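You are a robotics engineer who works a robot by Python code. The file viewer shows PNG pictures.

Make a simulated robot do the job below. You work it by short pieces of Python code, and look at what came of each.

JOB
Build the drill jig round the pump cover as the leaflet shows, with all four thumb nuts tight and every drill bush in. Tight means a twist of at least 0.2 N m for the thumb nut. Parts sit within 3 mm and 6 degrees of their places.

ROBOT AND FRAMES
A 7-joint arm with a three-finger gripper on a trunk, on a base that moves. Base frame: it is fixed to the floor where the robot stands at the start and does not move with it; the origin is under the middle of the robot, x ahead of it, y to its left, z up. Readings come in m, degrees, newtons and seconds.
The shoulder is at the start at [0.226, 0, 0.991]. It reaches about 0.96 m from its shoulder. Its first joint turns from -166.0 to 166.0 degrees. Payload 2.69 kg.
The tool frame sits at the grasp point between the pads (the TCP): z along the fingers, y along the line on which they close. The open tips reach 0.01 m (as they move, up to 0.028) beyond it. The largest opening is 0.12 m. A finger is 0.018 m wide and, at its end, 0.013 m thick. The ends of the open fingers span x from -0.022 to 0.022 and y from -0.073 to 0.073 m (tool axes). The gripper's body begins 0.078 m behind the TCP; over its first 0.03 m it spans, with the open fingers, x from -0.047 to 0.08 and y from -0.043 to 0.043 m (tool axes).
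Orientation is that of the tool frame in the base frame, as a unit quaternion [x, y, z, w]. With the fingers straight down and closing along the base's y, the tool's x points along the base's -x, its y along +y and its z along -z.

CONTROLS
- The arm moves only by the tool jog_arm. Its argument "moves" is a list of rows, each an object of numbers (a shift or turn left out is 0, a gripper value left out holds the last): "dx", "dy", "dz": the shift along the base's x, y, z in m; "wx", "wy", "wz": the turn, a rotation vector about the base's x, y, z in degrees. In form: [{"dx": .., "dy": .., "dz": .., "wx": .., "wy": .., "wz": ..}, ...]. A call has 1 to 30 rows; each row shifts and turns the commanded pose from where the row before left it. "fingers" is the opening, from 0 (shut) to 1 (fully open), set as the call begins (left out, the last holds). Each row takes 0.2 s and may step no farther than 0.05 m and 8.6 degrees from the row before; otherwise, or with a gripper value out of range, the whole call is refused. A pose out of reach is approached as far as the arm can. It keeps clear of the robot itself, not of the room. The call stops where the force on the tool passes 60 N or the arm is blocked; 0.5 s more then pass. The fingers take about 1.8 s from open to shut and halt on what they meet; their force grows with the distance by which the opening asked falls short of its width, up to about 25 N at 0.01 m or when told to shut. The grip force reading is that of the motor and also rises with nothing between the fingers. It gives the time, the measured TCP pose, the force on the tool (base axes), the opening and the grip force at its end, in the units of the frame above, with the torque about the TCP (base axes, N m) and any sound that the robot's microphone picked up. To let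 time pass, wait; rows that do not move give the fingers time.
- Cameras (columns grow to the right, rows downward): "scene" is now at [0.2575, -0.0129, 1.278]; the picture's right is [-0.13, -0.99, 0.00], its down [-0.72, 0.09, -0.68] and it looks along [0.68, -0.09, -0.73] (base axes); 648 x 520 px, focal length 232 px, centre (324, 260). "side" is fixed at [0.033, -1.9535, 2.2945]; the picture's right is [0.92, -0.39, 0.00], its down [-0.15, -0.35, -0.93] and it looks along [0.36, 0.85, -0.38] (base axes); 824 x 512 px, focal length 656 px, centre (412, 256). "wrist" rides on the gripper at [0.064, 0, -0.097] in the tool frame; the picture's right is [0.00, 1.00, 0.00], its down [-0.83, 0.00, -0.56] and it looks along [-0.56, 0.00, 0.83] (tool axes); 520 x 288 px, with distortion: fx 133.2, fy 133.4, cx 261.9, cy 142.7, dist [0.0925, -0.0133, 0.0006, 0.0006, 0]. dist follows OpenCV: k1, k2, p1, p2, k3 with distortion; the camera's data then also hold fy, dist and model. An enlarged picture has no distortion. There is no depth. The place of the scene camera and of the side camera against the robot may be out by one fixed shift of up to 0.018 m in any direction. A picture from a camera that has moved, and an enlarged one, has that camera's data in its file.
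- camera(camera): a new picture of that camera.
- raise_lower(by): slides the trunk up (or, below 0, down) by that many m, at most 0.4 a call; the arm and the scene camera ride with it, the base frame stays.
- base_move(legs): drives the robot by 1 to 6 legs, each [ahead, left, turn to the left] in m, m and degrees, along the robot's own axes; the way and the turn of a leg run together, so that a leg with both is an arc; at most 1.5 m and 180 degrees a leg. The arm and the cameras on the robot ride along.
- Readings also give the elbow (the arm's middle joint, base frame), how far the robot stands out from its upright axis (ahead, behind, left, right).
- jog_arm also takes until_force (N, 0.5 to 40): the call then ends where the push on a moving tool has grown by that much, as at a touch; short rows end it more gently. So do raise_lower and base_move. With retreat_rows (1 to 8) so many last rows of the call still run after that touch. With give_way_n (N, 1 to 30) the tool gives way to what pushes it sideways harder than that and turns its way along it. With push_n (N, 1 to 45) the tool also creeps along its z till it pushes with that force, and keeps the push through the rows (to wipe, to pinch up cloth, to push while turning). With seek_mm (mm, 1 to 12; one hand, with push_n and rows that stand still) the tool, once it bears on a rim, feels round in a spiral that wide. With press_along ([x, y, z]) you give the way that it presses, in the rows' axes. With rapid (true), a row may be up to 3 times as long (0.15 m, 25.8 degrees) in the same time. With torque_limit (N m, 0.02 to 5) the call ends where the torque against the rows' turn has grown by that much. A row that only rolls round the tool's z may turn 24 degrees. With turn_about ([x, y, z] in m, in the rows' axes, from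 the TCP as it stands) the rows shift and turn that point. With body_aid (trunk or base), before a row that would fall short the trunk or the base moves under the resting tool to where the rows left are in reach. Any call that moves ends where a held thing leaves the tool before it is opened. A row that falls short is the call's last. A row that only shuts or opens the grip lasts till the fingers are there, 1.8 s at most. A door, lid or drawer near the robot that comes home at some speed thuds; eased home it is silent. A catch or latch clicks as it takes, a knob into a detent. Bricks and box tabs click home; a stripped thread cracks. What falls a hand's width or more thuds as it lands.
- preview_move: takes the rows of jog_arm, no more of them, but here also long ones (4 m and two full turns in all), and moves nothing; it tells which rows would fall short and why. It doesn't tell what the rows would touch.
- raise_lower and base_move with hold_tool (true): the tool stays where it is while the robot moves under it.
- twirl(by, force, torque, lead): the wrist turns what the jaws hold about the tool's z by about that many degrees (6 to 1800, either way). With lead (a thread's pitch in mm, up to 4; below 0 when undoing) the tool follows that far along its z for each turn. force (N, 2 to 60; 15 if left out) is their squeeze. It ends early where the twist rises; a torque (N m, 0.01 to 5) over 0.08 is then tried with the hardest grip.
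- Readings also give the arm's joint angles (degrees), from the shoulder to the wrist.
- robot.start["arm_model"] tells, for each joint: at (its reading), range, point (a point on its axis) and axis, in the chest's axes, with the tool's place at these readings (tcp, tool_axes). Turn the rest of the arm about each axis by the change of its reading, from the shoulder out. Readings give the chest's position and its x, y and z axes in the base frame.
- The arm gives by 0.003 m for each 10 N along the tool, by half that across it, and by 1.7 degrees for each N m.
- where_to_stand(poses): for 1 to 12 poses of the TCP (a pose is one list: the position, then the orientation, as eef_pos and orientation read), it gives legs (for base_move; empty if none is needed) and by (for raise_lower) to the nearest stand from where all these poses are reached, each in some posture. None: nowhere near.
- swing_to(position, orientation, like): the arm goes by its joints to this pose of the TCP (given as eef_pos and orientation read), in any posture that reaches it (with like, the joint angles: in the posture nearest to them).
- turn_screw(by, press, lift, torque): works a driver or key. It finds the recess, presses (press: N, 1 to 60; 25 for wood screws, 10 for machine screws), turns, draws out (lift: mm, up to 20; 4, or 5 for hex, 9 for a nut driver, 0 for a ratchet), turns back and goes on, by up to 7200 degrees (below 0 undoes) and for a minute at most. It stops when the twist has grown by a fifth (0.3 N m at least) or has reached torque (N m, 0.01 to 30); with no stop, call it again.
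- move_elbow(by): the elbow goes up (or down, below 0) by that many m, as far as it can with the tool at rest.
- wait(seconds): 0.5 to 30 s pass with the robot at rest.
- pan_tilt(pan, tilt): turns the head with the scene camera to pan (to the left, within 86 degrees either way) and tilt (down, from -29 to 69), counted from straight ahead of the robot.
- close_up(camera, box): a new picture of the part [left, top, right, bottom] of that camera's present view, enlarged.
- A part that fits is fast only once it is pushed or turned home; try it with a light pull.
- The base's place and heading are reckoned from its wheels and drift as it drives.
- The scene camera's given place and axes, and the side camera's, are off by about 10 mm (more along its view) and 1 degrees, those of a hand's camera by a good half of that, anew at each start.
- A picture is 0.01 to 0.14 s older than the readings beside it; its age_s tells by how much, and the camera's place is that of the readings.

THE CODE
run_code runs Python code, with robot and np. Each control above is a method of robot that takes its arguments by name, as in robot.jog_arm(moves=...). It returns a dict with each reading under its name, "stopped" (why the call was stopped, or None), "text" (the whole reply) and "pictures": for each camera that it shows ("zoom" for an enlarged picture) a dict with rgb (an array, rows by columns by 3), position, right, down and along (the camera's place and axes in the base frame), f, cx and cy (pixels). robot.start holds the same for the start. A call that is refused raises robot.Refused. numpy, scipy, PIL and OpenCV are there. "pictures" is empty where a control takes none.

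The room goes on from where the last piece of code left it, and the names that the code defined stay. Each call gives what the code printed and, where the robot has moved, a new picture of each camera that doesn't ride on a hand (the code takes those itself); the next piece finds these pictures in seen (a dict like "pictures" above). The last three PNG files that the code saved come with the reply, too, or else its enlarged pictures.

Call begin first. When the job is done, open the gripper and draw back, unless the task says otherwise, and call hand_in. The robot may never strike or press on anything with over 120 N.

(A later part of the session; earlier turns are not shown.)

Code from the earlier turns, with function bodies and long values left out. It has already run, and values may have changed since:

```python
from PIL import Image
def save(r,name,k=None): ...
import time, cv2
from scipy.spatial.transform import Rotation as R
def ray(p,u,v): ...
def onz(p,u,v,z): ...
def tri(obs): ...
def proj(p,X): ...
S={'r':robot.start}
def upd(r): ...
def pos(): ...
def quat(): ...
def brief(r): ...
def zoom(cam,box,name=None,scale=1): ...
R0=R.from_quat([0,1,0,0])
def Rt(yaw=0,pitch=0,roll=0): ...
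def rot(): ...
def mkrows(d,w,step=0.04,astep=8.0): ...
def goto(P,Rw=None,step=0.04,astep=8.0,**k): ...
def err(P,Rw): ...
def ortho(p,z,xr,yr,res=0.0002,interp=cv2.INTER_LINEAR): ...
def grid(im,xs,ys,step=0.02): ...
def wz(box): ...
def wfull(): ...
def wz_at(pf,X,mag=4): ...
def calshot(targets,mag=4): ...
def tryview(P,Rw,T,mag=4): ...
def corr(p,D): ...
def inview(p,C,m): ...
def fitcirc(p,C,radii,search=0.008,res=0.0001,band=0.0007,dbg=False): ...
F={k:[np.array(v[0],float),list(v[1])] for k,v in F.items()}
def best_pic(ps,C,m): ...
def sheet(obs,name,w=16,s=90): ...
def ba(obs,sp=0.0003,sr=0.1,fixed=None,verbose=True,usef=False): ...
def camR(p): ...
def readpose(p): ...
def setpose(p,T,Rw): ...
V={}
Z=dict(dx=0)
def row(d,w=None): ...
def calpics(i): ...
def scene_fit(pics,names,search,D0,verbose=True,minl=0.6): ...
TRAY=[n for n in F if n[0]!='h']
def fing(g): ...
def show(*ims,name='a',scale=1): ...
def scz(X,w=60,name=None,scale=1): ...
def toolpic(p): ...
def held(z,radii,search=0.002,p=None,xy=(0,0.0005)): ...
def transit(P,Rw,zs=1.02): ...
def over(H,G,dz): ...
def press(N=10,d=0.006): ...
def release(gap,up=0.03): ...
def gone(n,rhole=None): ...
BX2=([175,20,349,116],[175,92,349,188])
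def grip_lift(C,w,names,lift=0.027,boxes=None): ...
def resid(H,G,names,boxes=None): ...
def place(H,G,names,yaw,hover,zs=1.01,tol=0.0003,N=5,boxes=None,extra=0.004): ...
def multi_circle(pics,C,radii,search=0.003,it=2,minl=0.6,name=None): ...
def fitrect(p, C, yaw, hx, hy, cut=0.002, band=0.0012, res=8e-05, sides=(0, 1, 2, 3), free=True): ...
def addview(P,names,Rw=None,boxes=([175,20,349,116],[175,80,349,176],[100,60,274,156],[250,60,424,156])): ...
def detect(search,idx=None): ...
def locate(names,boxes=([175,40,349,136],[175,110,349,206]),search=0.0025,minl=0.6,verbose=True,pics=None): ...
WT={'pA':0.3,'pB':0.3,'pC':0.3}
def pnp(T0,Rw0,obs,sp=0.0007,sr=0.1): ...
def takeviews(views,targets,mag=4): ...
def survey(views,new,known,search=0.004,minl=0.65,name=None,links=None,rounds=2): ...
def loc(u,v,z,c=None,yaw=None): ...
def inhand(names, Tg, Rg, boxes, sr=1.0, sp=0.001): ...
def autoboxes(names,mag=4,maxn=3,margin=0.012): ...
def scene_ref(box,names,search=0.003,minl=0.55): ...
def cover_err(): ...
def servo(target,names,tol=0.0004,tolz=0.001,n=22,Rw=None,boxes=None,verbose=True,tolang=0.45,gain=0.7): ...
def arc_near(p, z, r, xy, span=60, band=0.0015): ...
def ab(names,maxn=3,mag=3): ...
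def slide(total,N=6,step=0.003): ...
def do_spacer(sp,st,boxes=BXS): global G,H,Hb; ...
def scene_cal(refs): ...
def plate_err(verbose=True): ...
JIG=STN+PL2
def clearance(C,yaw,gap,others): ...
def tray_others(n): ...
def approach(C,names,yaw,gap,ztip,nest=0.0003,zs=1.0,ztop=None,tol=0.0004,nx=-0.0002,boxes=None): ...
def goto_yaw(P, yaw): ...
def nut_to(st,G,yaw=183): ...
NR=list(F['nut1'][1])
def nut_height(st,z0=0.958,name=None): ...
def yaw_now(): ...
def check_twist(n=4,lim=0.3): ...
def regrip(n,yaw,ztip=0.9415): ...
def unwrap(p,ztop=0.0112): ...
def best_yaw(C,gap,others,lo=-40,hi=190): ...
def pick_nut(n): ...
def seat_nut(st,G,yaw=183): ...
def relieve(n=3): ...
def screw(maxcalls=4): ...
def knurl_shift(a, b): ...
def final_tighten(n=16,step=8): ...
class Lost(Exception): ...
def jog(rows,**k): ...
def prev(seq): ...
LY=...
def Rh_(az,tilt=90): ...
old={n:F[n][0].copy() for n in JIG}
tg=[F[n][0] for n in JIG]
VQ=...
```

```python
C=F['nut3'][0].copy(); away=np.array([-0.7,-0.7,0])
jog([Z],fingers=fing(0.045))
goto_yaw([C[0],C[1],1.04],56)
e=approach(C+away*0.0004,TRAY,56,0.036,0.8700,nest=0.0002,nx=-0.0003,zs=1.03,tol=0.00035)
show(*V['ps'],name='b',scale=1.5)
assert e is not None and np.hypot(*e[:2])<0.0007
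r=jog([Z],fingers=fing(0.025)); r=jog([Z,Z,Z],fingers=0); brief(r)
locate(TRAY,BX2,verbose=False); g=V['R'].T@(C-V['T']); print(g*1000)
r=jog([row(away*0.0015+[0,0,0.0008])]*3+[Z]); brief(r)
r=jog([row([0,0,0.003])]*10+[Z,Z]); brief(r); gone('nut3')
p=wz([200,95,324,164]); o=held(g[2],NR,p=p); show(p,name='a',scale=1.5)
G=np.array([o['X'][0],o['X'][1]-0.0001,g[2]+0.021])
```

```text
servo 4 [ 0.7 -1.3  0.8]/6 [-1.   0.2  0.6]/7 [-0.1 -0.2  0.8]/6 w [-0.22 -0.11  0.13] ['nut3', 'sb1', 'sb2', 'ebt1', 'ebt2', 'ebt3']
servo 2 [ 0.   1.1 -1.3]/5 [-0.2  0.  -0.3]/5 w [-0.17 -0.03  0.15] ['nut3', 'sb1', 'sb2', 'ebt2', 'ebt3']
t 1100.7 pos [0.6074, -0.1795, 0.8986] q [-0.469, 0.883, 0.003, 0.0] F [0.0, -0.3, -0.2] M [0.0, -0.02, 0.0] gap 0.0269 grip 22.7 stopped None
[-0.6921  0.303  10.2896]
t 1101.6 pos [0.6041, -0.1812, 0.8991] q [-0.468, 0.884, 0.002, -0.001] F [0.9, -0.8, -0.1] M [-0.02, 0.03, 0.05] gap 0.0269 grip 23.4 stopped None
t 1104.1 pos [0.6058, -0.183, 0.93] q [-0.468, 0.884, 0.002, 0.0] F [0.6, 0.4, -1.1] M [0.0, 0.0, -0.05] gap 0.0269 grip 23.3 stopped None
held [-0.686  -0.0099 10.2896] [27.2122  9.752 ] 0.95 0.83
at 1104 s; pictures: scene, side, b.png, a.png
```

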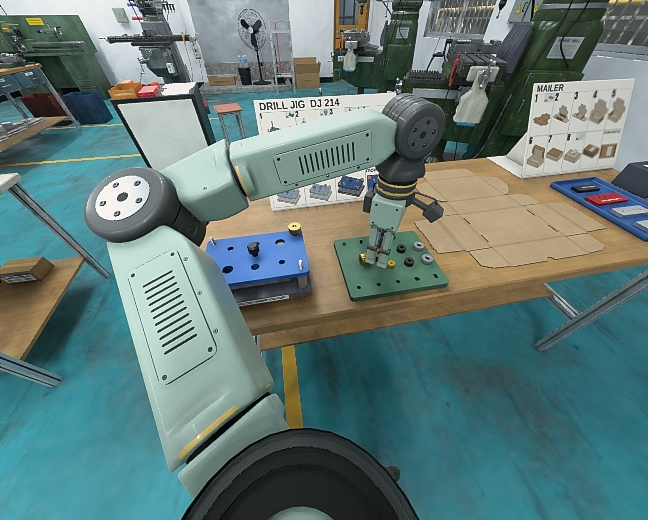

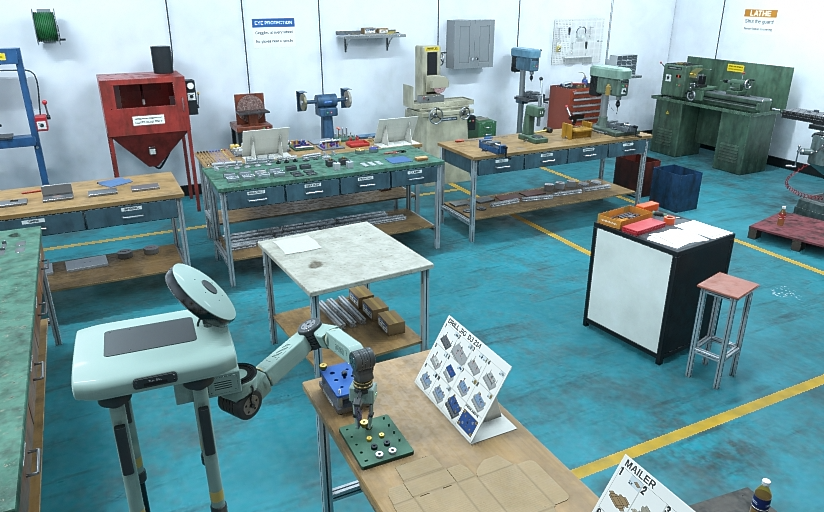

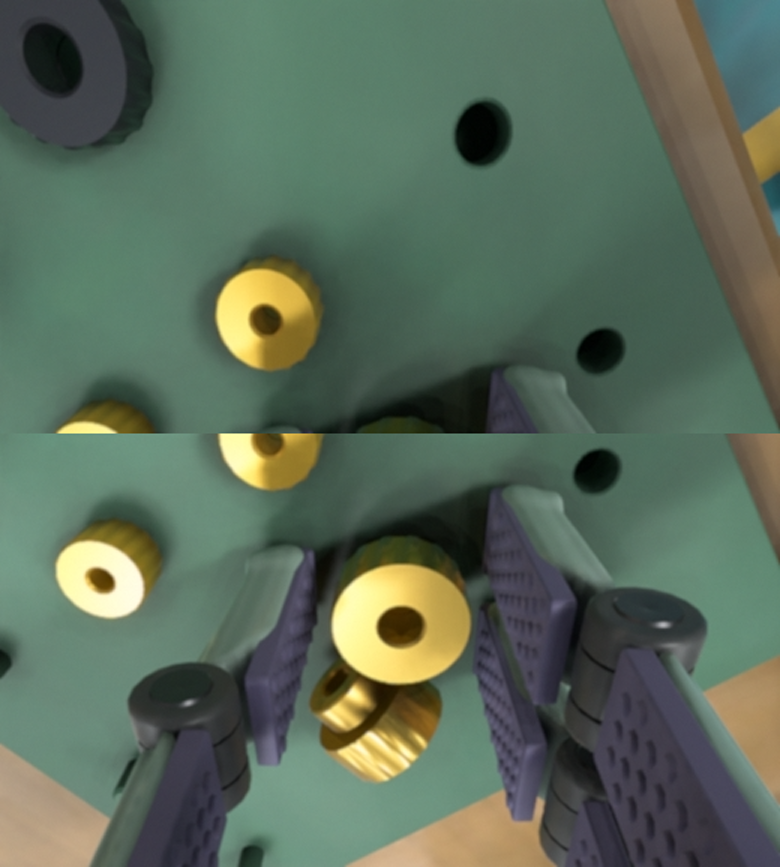

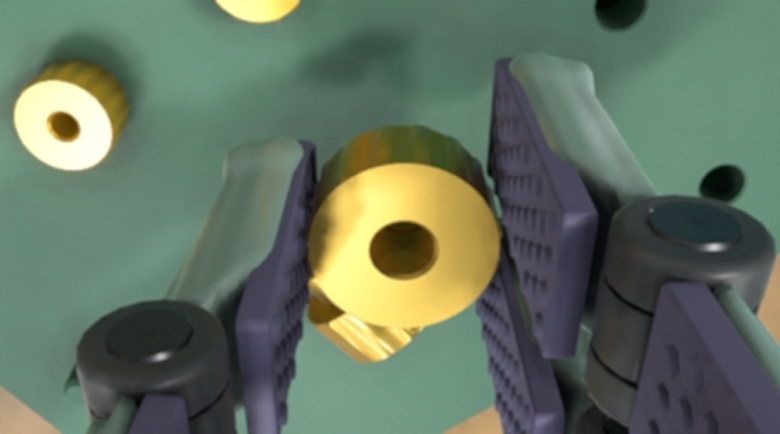

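```python
def goto_yaw(P,yaw,step=0.04,astep=8):
    y0=yaw_now(); n=int(np.ceil(abs(yaw-y0)/120)) or 1; p0=pos()
    for k in range(1,n+1): goto(p0+(np.asarray(P)-p0)*k/n,Rt(y0+(yaw-y0)*k/n),step=step,astep=astep)
def nut_to(st,G,yaw=183):
    H=F[st][0].copy(); Rw=Rt(yaw); P=H-Rw.apply(G)
    p_=pos(); goto([p_[0],p_[1],1.01],None,step=0.008); goto_yaw([P[0],P[1],1.01],yaw,0.012,5); goto(P+[0,0,0.013],Rw,step=0.005)
    assert S['r']['finger_gap']>0.024
    names=[n for n in JIG]; near=sorted(names,key=lambda n:np.linalg.norm(F[n][0][:2]-H[:2]))
    bx=autoboxes([n for n in near if n!=st],3,4)
    e=servo(over(H,G,0.010),names,Rw=Rw,tol=0.0008,tolz=0.002,boxes=bx,tolang=0.35)
    e=servo(over(H,G,0.003),[n for n in names if n!=st],Rw=Rw,tol=0.0003,boxes=bx,tolang=0.3); print(V['e']*1000)
    return H,bx,e
H,e=seat_nut('sFR',G); zs=scz(H,50,'c',1.5)
```

```text
servo 2 [ 0.8  0.5 -3.1]/4 [ 0.7 -0.4  0.6]/4 w [-0.25 -0.29  0.15] ['rsR', 'rlL', 'rmF', 'nFL']
servo 12 [-0.1  1.  -0.1]/4 [ 0.8 -1.3  0.3]/4 [-0.2 -0.2  0.8]/4 w [-0.12  0.16  0.12] ['rsR', 'rlL', 'rmF', 'nFL']
[0.0574 0.1939 0.1183 0.0866]
stopped: stopped in row 13: the force on the tool changed by as much as was asked; t
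t 1122.8 pos [0.5714, -0.0112, 0.9727] q [1.0, 0.026, 0.001, 0.0] F [-3.2, 0.8, -0.5] M [-0.01, 0.05, -0.01] gap 0.0269 grip 23.4 stopped stopped in row 13: the force on the tool changed by as much as was asked; the commanded pose now lies on the row's line, as far along as the tool got
part-hole mm [ -0.1   -0.01 -12.98] ['rsR', 'rlL', 'rmF', 'nFL']
[-66.9, 111.7, 64.4, 122.7, 57.9, 97.9, -65.9]
at 1123 s; pictures: scene, side, c.png
```

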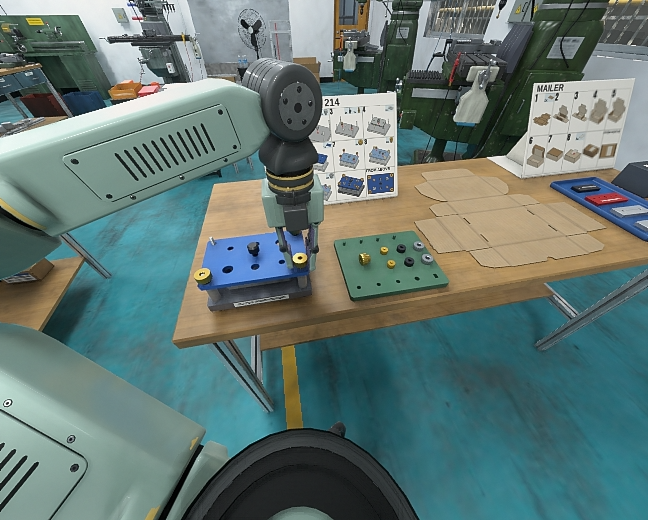

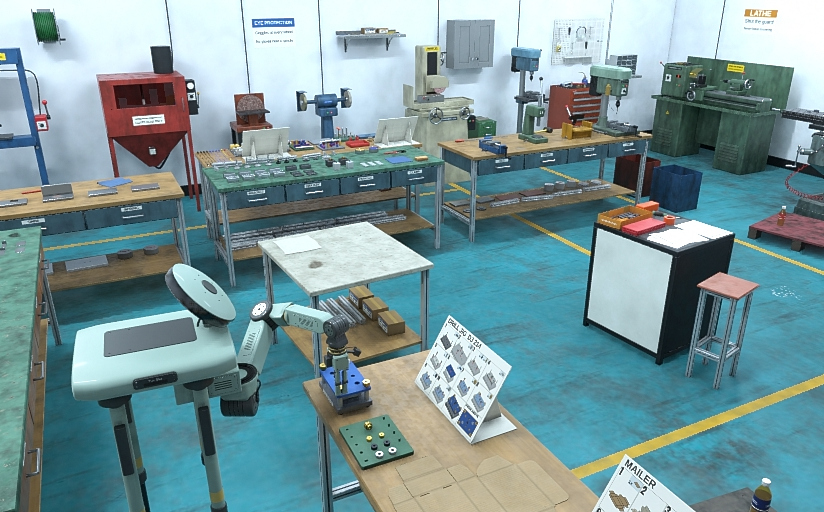

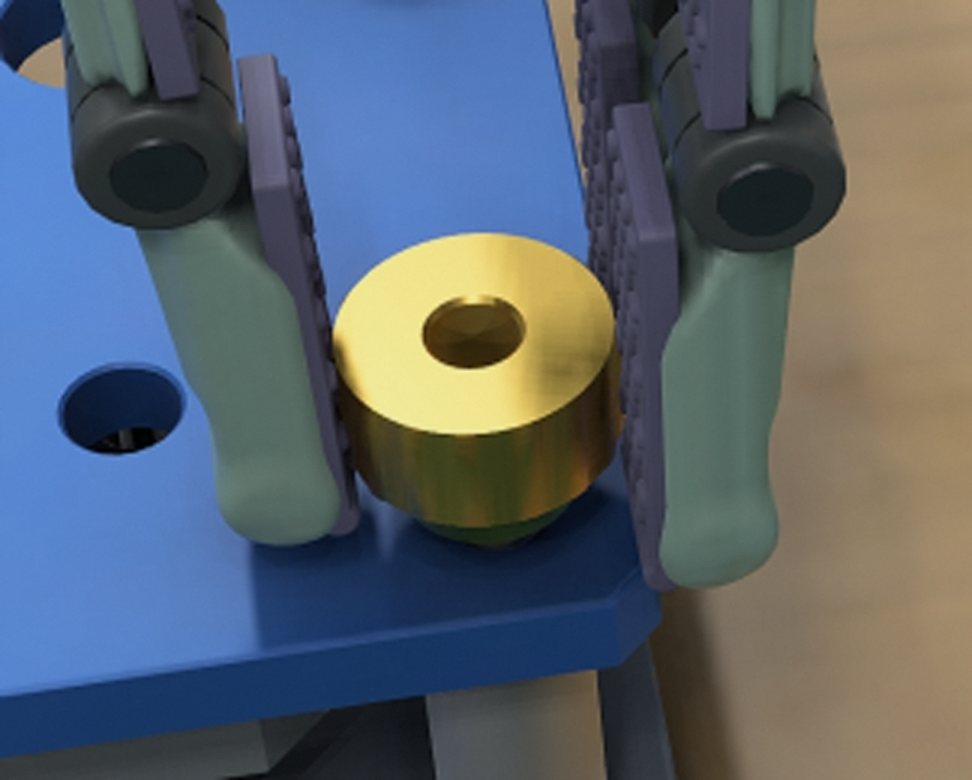

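```python
relieve()
r=upd(robot.twirl(by=900,force=15,torque=0.25,lead=1.25)); print(r['fingers rolled'],r['strokes'],r['stopped'],r['eef_pos'],r['joint angles'])
r=jog([row([0,0,0.005])]*7)
if r['joint angles'][5]>108: r=upd(robot.move_elbow(by=0.05)); print(r['joint angles'])
z=nut_height('sFR')
F['nFR']=[np.array([H[0],H[1],z]),list(NR)]; JIG.remove('sFR'); JIG.append('nFR'); WT['nFR']=0.2
e=regrip('nFR',185,0.944)
r=upd(robot.twirl(by=720,force=15,torque=0.2,lead=1.25)); print(r['fingers rolled'],r['strokes'],r['stopped'],r['eef_pos'],r['joint angles'])
r=jog([row([0,0,0.005])]*7)
if r['joint angles'][5]>108: r=upd(robot.move_elbow(by=0.05)); print(r['joint angles'])
z=nut_height('sFR'); zs=scz(H,50,'c',1.5)
```

```text
F [-0.27 -0.06 -0.01]
900.0 6 None [0.5709, -0.0127, 0.9675] [-57.0, 94.5, 55.9, 123.0, 66.3, 115.1, 105.1]
sFR top 959.2 gap to plate 1.8 lateral 0.28 inl 0.97 7
servo 3 [-0.7  0.1 -3.5]/3 [-0.9  0.5 -1.4]/3 [ 0.1  0.3 -0.3]/3 w [-0.04 -0.34 -0.06] ['rsR', 'rmF', 'nFR']
servo 3 [ 0.9 -0.6 -0.5]/4 [ 1.2 -0.3 -0.5]/4 [-0.3 -0.2 -0.7]/4 w [ 0.02  0.1  -0.03] ['rsR', 'rlL', 'rmF', 'nFR']
593.0 6 the twist at the wrist rose to the torque asked for [0.5717, -0.0112, 0.9688] [-62.3, 103.5, 61.2, 122.6, 61.9, 105.9, -7.3]
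sFR top 956.7 gap to plate -0.7 lateral 0.36 inl 0.33 7
at 1250 s; pictures: scene, side, c.png
```

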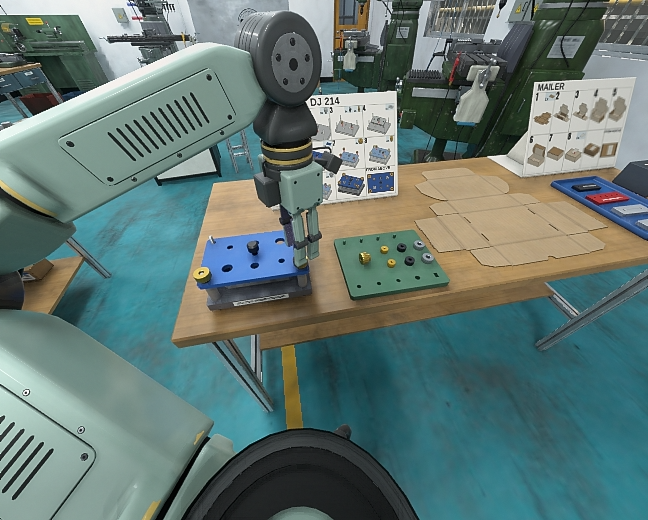

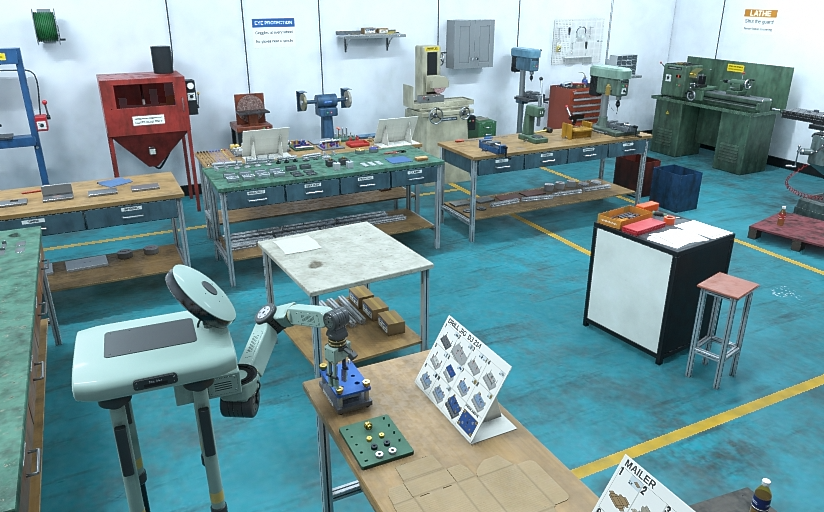

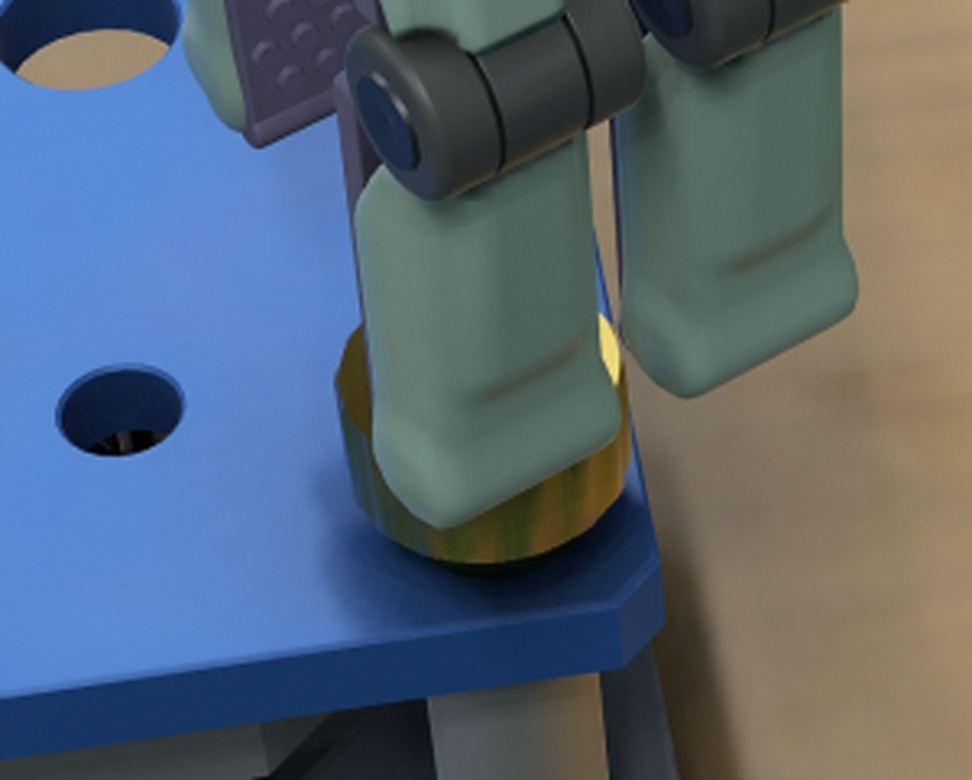

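```python
F['nFR'][0][2]=0.9574; WT['nFR']=1
def final_tighten(n=18,step=8,goal=0.36):
    r=jog([Z],fingers=0); r=jog([Z,Z,Z]); print('grip',r['finger_gap'],r['force'],r['moment']); y0=yaw_now()
    L=[unwrap(wz([225,108,305,152]))]; out=[]
    for i in range(n):
        if S['r']['joint angles'][6]>160: break
        r=jog([dict(wz=-step/3)]*3); L.append(unwrap(wz([225,108,305,152])))
        out.append((round(y0-yaw_now()),r['moment'][2]))
        if sum(m>=goal for _,m in out)>=2: break
    print('(turned, Mz)',out); brief(r); show(*[np.clip(l*2.0,0,255).astype(np.uint8) for l in L],name='a',scale=0.9)
    return out
e=regrip('nFR',185,0.942)
out=final_tighten()
```

```text
servo 1 [ 0.1  0.1 -1.7]/3 w [-0.05 -0.2   0.14] ['rsR', 'rmF', 'nFR']
servo 2 [ 0.   0.5 -1.4]/4 [ 0.  -0.  -0.9]/4 w [-0.07 -0.27  0.17] ['rsR', 'rlL', 'rmF', 'nFR']
grip 0.0272 [1.2, 0.0, 0.3] [-0.01, 0.01, 0.04]
(turned, Mz) [(7, 0.22), (15, 0.2), (23, 0.3), (31, 0.35), (39, 0.24), (47, 0.33), (56, 0.22), (63, 0.22), (71, 0.34), (79, 0.36), (87, 0.39)]
t 1266.7 pos [0.5712, -0.0123, 0.9689] q [0.753, -0.658, -0.001, 0.002] F [-0.6, -3.3, -0.5] M [-0.09, -0.04, 0.39] gap 0.0266 grip 24.0 stopped None
at 1267 s; pictures: scene, side, a.png
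```

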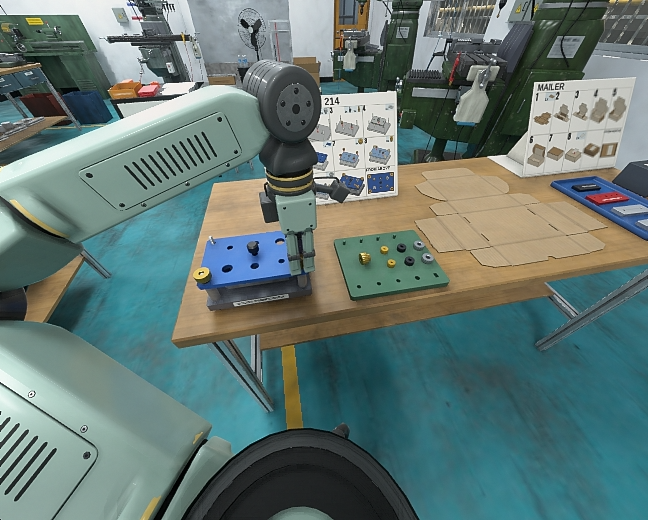

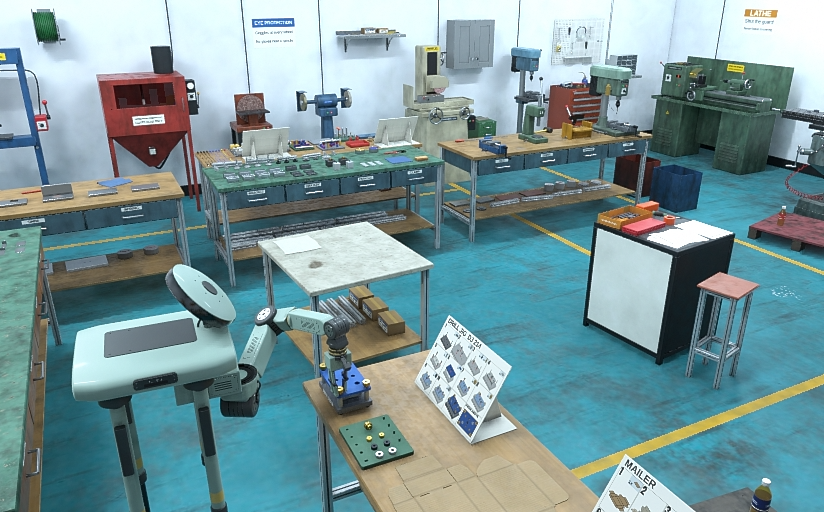

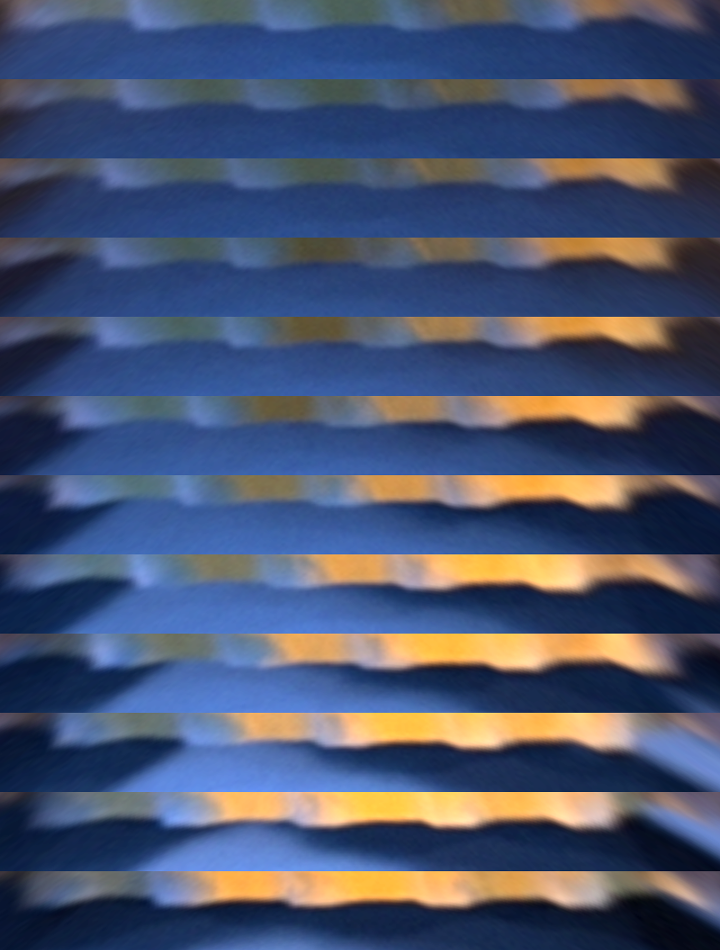

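```python
release(0.042,0.06)
goto_yaw([0.63,-0.158,1.03],0)
jog([Z],fingers=fing(0.09))
tg=[np.array([0.63,-0.16,0.88])]+[F[n][0] for n in ('sb1','sb2','mb1','mb2','ebt1','ebt2','ebt3')]
VN=takeviews([([0.688,-0.158,0.95],Rt(0)),([0.655,-0.205,0.95],Rt(-65))],tg,mag=4)
L=[]
for v in VN:
    locate(TRAY,pics=v['zs']); im,xs,ys=ortho(V['ps'][0],0.880,(0.60,0.66),(-0.19,-0.13),0.0001,cv2.INTER_CUBIC); L.append(grid(im,xs,ys,0.01)); print(V['ps'][0]['position'])
Image.fromarray(np.hstack(L)).save('a.png')
```

```text
vis [ 688.8848 -156.0525  948.6964] vis-read [ 0.45 -0.35  0.37] ang [-0.48 -0.19 -0.14] {'sb1': 0.07, 'sb2': 0.09, 'mb1': 0.07, 'mb2': 0.16}
[ 0.6276 -0.1576  1.0413]
vis [ 656.0551 -208.7059  951.2708] vis-read [ 0.26 -0.44 -0.82] ang [  0.08  -0.34 -64.89] {'sb1': 0.09, 'sb2': 0.14, 'mb2': 0.02, 'ebt2': 0.05, 'ebt3': 0.04, 'erp': 0.04}
[ 0.6274 -0.1543  1.0438]
at 1277 s; pictures: scene, side, a.png
```

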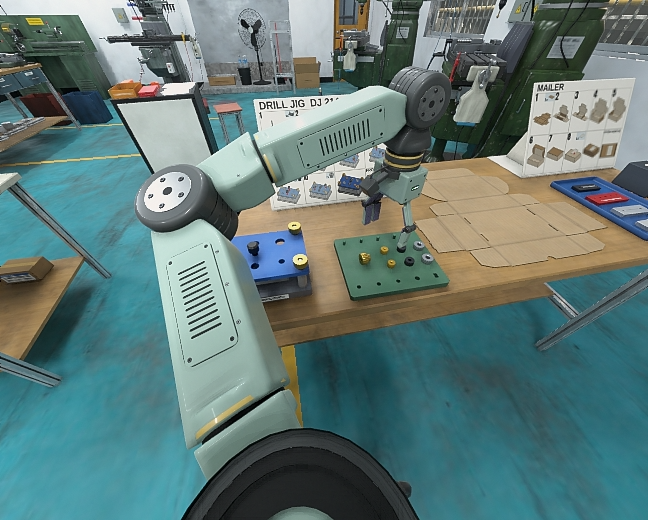

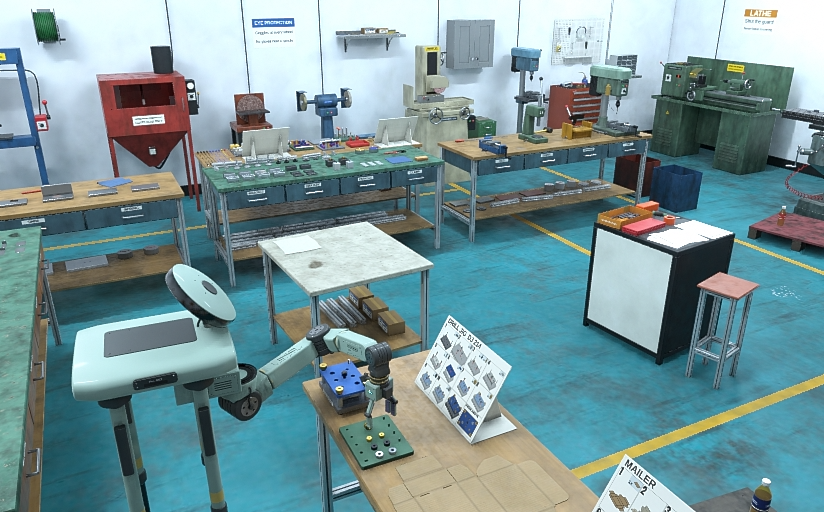

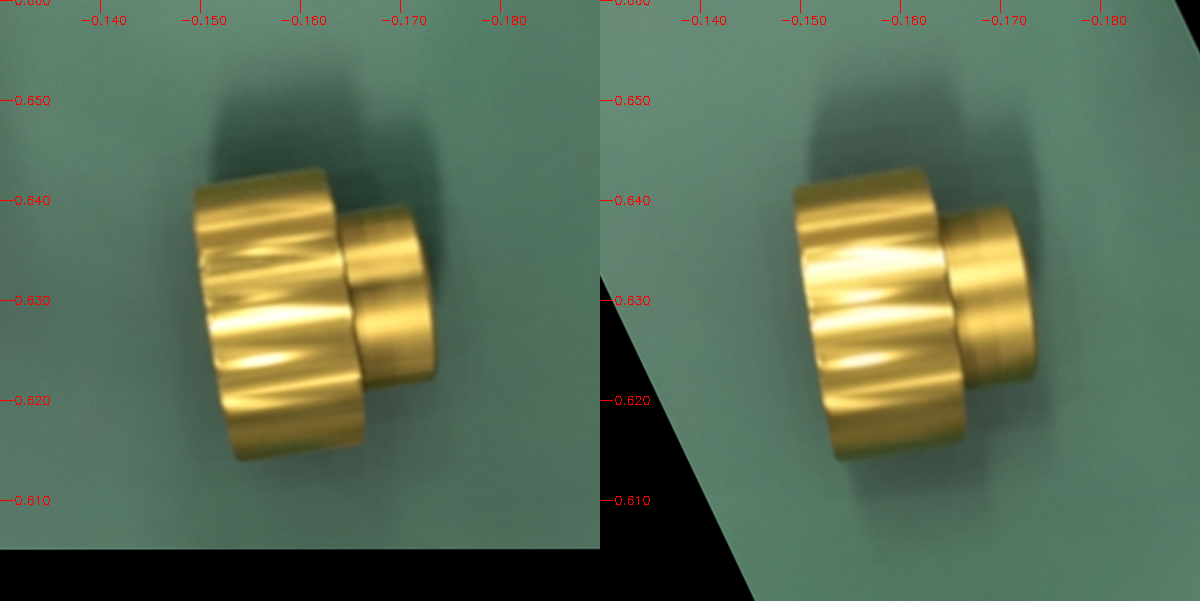

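```python
CN=np.array([0.6285,-0.15795,0.880])
goto([CN[0],CN[1],0.94],Rt(-70)); jog([Z],fingers=fing(0.04)); print(S['r']['joint angles'])
r=upd(robot.move_elbow(by=-0.03)); print(r['joint angles'],r['elbow'])
goto([CN[0],CN[1],0.928],Rt(-74)); print(S['r']['joint angles'])
for y in (-76,-78,-80,-81): print(y,prev([([CN[0],CN[1],0.928],Rt(y)),([CN[0],CN[1],0.895],Rt(y))]))
```

```text
[-35.4, 101.2, 69.5, 110.1, 71.9, 104.9, 170.7]
[-33.3, 95.8, 66.0, 110.3, 75.5, 110.1, 169.0] [0.5424, 0.1715, 1.0418]
[-32.8, 93.9, 66.0, 111.1, 77.0, 110.7, 172.7]
-76 would fall short: row 2 (row 2: joint 6, 7 at its end (1 is at the shoulder); short by 0.011 m and 1.0 degrees; another posture of the arm reaches the last pose; with body_aid the robot looks for a place from which the rows are in reach)
-78 would fall short: row 1 (row 1: joint 6, 7 at its end (1 is at the shoulder); short by 0.001 m and 3.0 degrees; another posture of the arm reaches the last pose; with body_aid the robot looks for a place from which the rows are in reach)
-80 would fall short: row 1 (row 1: joint 6, 7 at its end (1 is at the shoulder); short by 0.001 m and 5.0 degrees; another posture of the arm reaches the last pose; with body_aid the robot looks for a place from which the rows are in reach)
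-81 would fall short: row 1 (row 1: joint 6, 7 at its end (1 is at the shoulder); short by 0.002 m and 6.0 degrees; another posture of the arm reaches the last pose; with body_aid the robot looks for a place from which the rows are in reach)
at 1281 s; pictures: scene, side
```

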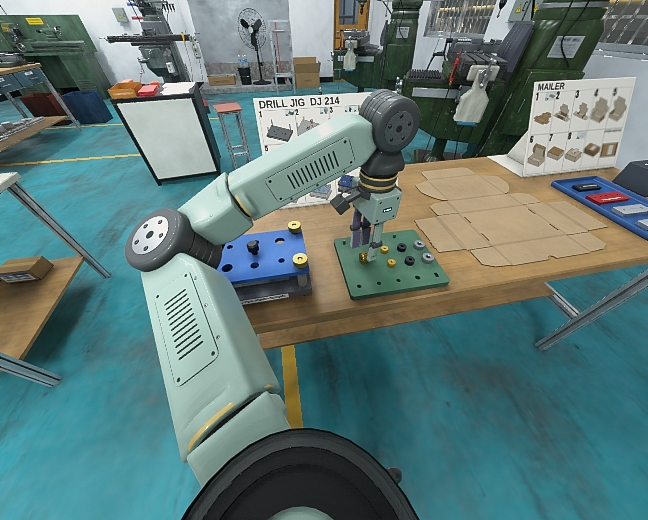

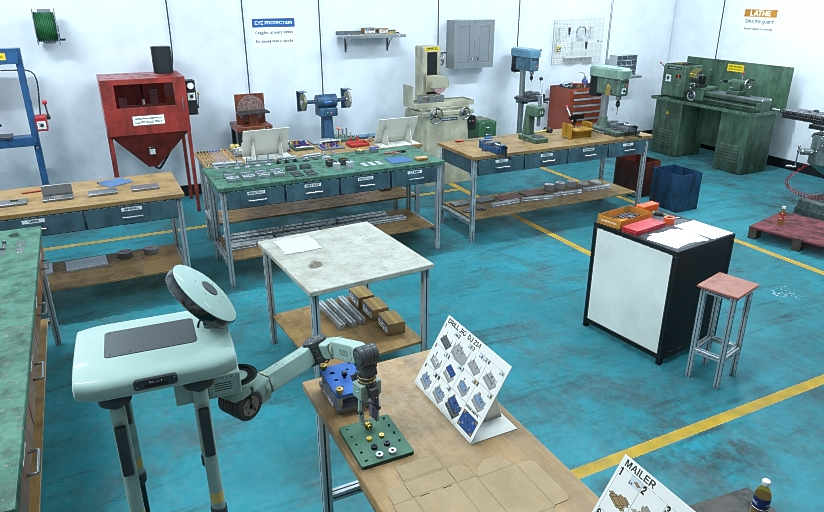

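```python
goto([CN[0],CN[1],0.95],Rt(-55)); print(S['r']['joint angles'],S['r']['elbow'])
r=upd(robot.move_elbow(by=0.08)); print(r['joint angles'],r['elbow'])
goto_yaw([CN[0],CN[1],0.96],98.9); print(S['r']['joint angles'],S['r']['elbow'])
e=approach(CN,TRAY,98.9,0.038,0.8685,nest=0.0,nx=-0.0003,zs=0.96,ztop=0.894,tol=0.00035)
show(*V['ps'],name='b',scale=1.5)
```

```text
[-34.9, 103.0, 69.5, 109.3, 70.5, 104.7, 155.8] [0.531, 0.1733, 1.0863]
[-39.4, 117.8, 78.9, 109.3, 60.4, 90.6, 162.4] [0.491, 0.1704, 1.1647]
[-38.4, 112.2, 74.0, 108.6, 63.7, 97.0, 5.9] [0.5066, 0.1814, 1.135]
servo 3 [ -1.1  -0.7 -23.5]/4 [-1.9  1.9 -1. ]/4 [ 0.  -0.6 -1.4]/4 w [-0.08  0.19 -0.  ] ['sb1', 'sb2', 'ebt2', 'ebt3']
servo 17 [-0.7 -0.2 -0.4]/3 [ 1.4 -0.5 -1.4]/3 [ 0.3 -0.4 -0.3]/3 w [-0.06  0.03  0.04] ['sb1', 'sb2', 'ebt2']
at 1301 s; pictures: scene, side, b.png
```

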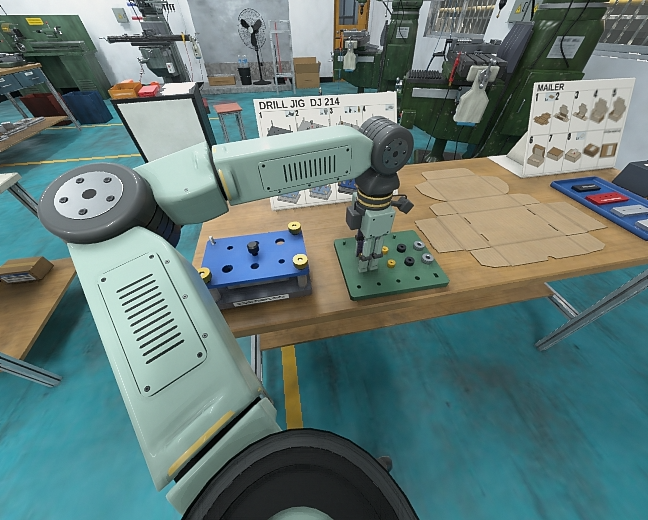

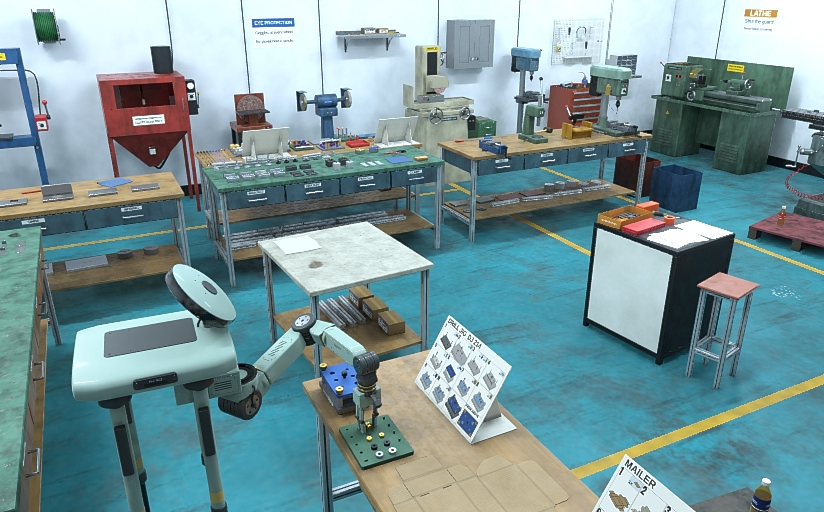

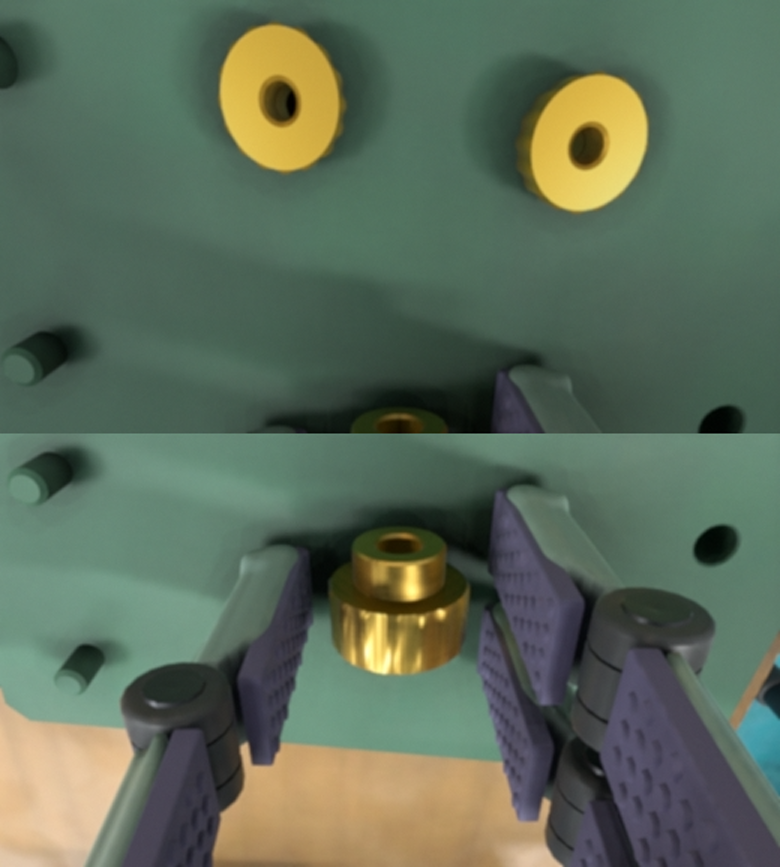

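```python
r=jog([Z],fingers=fing(0.025)); r=jog([Z,Z,Z],fingers=0); brief(r)
p1=wz([200,95,324,164])
r=jog([row([0,0,0.002])]*2+[Z]); r=jog([dict(wz=4.5)]*10+[Z]); brief(r)
p2_=wz([200,95,324,164])
r=jog([row([0,0,-0.001])]*9,until_force=2.5); brief(r)
locate(TRAY,BX2); Tn,Rn=V['T'].copy(),V['R'].copy()
r=jog([Z],fingers=fing(0.031)); r=upd(robot.wait(seconds=1)); r=jog([Z],fingers=fing(0.038)); r=upd(robot.wait(seconds=1))
p3=wz([200,95,324,164])
r=jog([row([0,0,0.004])]*10)
show(p1,p2_,p3,name='a',scale=1.2)
```

```text
t 1303.0 pos [0.6292, -0.1578, 0.8972] q [0.76, -0.65, -0.001, -0.001] F [0.0, -0.2, -0.8] M [-0.01, 0.03, 0.01] gap 0.0268 grip 23.8 stopped None
t 1306.0 pos [0.6276, -0.1585, 0.8994] q [0.951, -0.309, -0.001, 0.0] F [-0.6, -1.1, -1.3] M [-0.03, -0.01, -0.01] gap 0.0268 grip 23.9 stopped None
stopped: stopped in row 4: the force on the tool changed by as much as was asked; th
t 1307.4 pos [0.6274, -0.1582, 0.8967] q [0.951, -0.31, -0.001, 0.0] F [0.1, -0.2, 0.6] M [0.02, -0.02, 0.01] gap 0.0268 grip 23.9 stopped stopped in row 4: the force on the tool changed by as much as was asked; the commanded pose now lies on the row's line, as far along as the tool got
vis [ 628.8716 -158.5306  896.3301] vis-read [ 0.98 -0.25  0.04] ang [  0.24  -0.11 143.96] {'sb1': 0.04, 'sb2': 0.03, 'ebt1': 0.02}
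at 1313 s; pictures: scene, side, a.png
```

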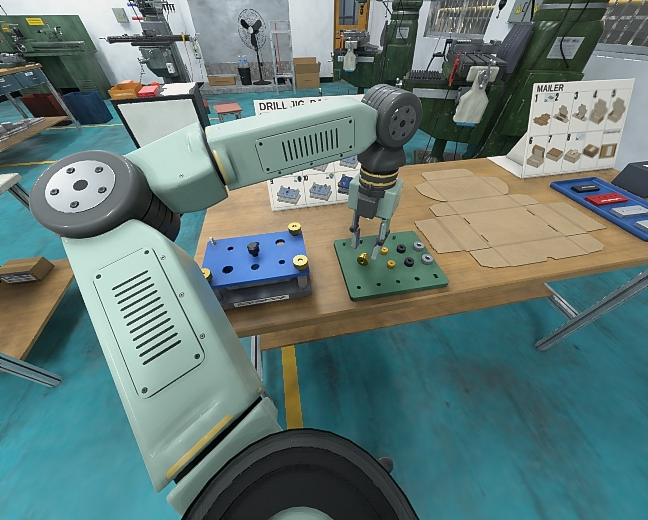

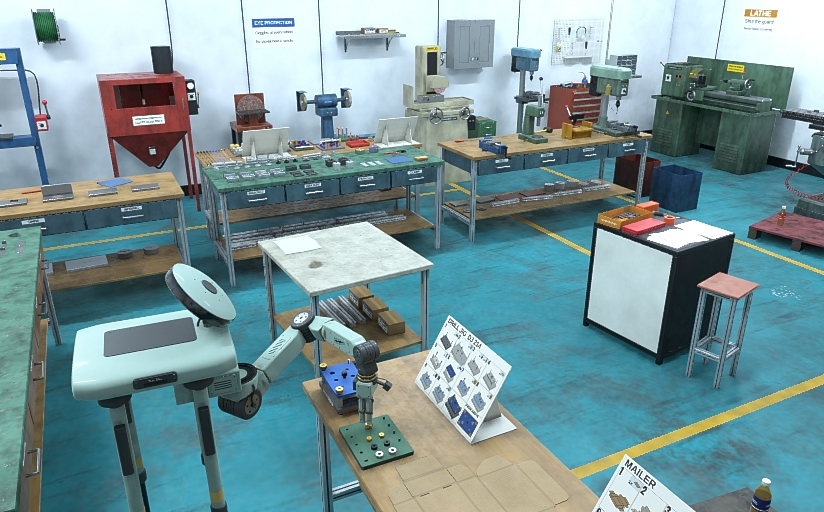

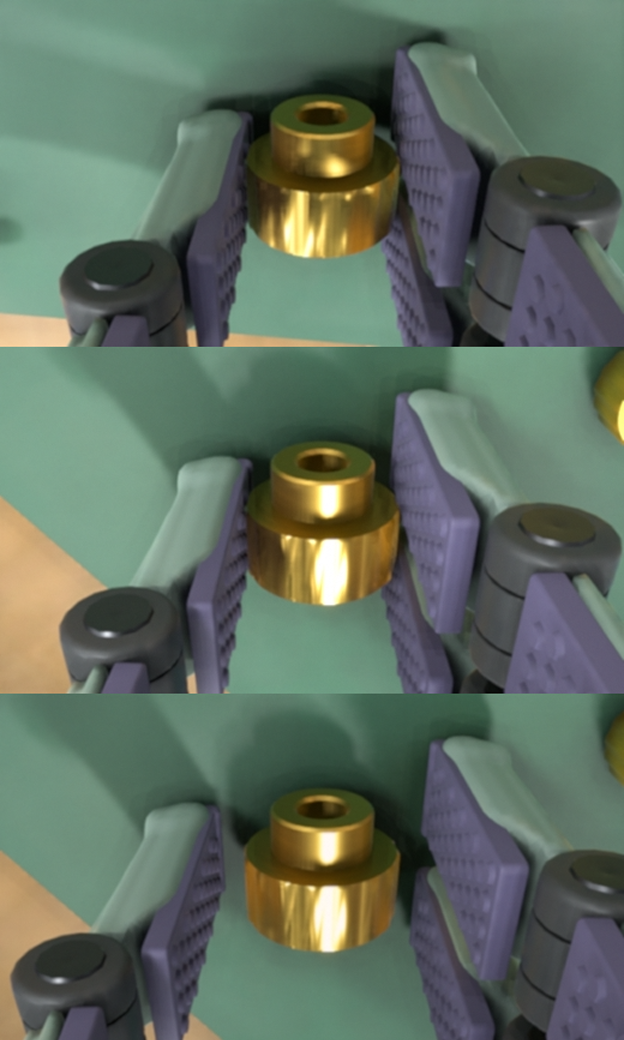

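```python
CN=Tn+Rn@np.array([0,0,0.0165]); print(CN)
Rw=Rt(-36); P=np.array([CN[0],CN[1],0.95])-Rw.apply([0.061,-0.0025,0])
goto_yaw(P,-36); upd(robot.wait(seconds=0.5))
locate(TRAY,([175,15,349,111],[175,92,349,188]))
pz_=setpose(wz([222,30,302,74]),V['T'],V['R'])
im,xs,ys=ortho(pz_,0.880,(0.60,0.66),(-0.19,-0.13),0.0001,cv2.INTER_CUBIC); im=grid(im,xs,ys,0.01)
for a,b in [(-1,-1),(-1,1),(1,1),(1,-1),(0,0)]:
    Q=CN+Rw.apply([a*0.0065,b*0.014,0]); cv2.drawMarker(im,(int(round((ys[0]-Q[1])/0.0001)),int(round((xs[0]-Q[0])/0.0001))),(255,0,0),0,9,1)
show(im,name='a',scale=1.3)
```

```text
[ 0.6288 -0.1585  0.8798]
vis [ 678.8689 -192.4836  948.9657] vis-read [-0.13 -0.97  0.73] ang [ -0.22  -0.18 -35.79] {'sb1': 0.05, 'sb2': 0.07, 'mb2': 0.04, 'lb2': 0.01}
at 1319 s; pictures: scene, side, a.png
```

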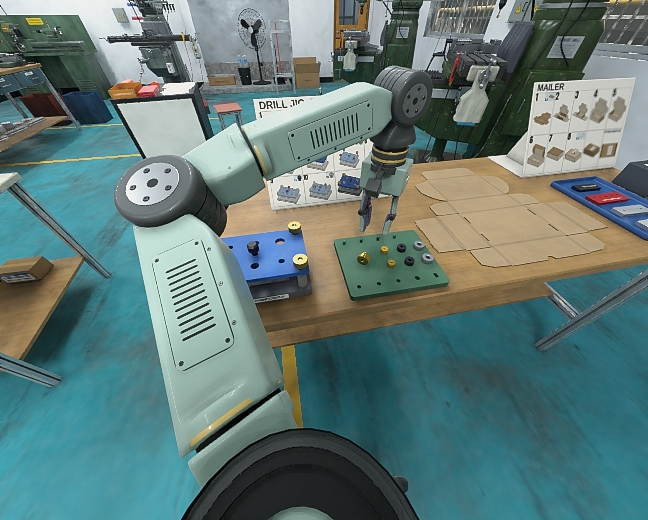

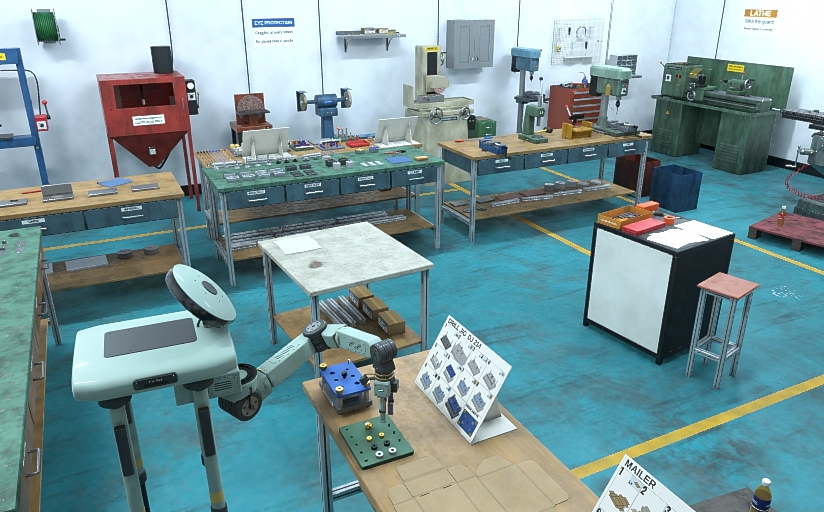

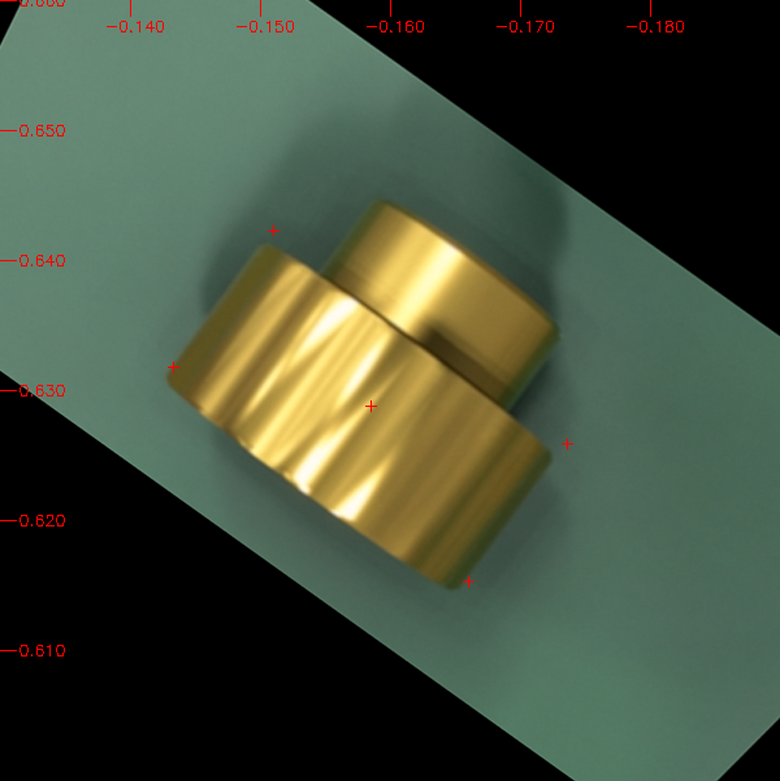

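```python
CN=np.array([0.62795,-0.1576,0.880])
e=approach(CN,TRAY,-36.6,0.038,0.868,nest=0.0,nx=-0.0003,zs=0.95,ztop=0.894,tol=0.0003)
assert e is not None and np.hypot(*e[:2])<0.0007
r=jog([Z],fingers=fing(0.025)); r=jog([Z,Z,Z],fingers=0); brief(r)
locate(TRAY,BX2); gk=V['R'].T@(CN-V['T']); print('knurl centre in tool',gk*1000)
r=jog([row([0,0,0.003])]*10+[Z,Z]); brief(r)
p=wz([218,100,305,148])
# fit the top face, whose normal is the tool's +x: use a frame whose z is the tool's x
Mx=np.array([[0,0,-1],[0,1,0],[1,0,0]],float)   # tool -> face frame
def face_fit(p,xtop,zc):
    q=setpose(p,np.zeros(3),Mx); o=fitcirc(q,[-zc,0,xtop],NR,0.003,res=0.00007,dbg=True); X=Mx.T@o['X']; print('top centre in tool',X*1000,o['r']*2000,round(o['inl'],2)); return X,o
Xt,o=face_fit(p,gk[0]+0.0065,gk[2])
show(p,name='a',scale=2); show(o['im'],name='b')
```

```text
servo 3 [ -3.   -0.  -23.4]/5 [ 2.5 -0.4 -0.4]/6 [-0.6 -0.1 -0.1]/6 w [0.24 0.01 0.05] ['sb1', 'sb2', 'mb1', 'ebt1', 'ebt2', 'ebt3']
servo 3 [-1.3  0.3 -2. ]/3 [-0.2  0.2 -0.9]/3 [-0.2  0.2  0.2]/3 w [0.25 0.1  0.02] ['sb2', 'ebt1', 'ebt2']
t 1327.1 pos [0.6268, -0.1574, 0.8947] q [0.314, 0.95, -0.001, 0.001] F [0.6, -0.3, 0.7] M [0.01, -0.01, 0.01] gap 0.0268 grip 23.3 stopped None
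vis [ 627.925  -157.5918  895.4007] vis-read [ 0.49 -0.2   0.77] ang [ -0.21  -0.27 -36.66] {'sb1': 0.03, 'ebt1': 0.04, 'ebt2': 0.06}
knurl centre in tool [ 0.0602  0.039  15.4006]
t 1329.6 pos [0.6267, -0.1559, 0.926] q [0.314, 0.95, -0.001, 0.001] F [0.6, 0.3, -1.0] M [0.03, 0.01, -0.03] gap 0.0268 grip 24.1 stopped None
top centre in tool [ 6.5602 -0.245  15.1372] [27.0907 10.0112] 0.84
at 1330 s; pictures: scene, side, a.png, b.png
```

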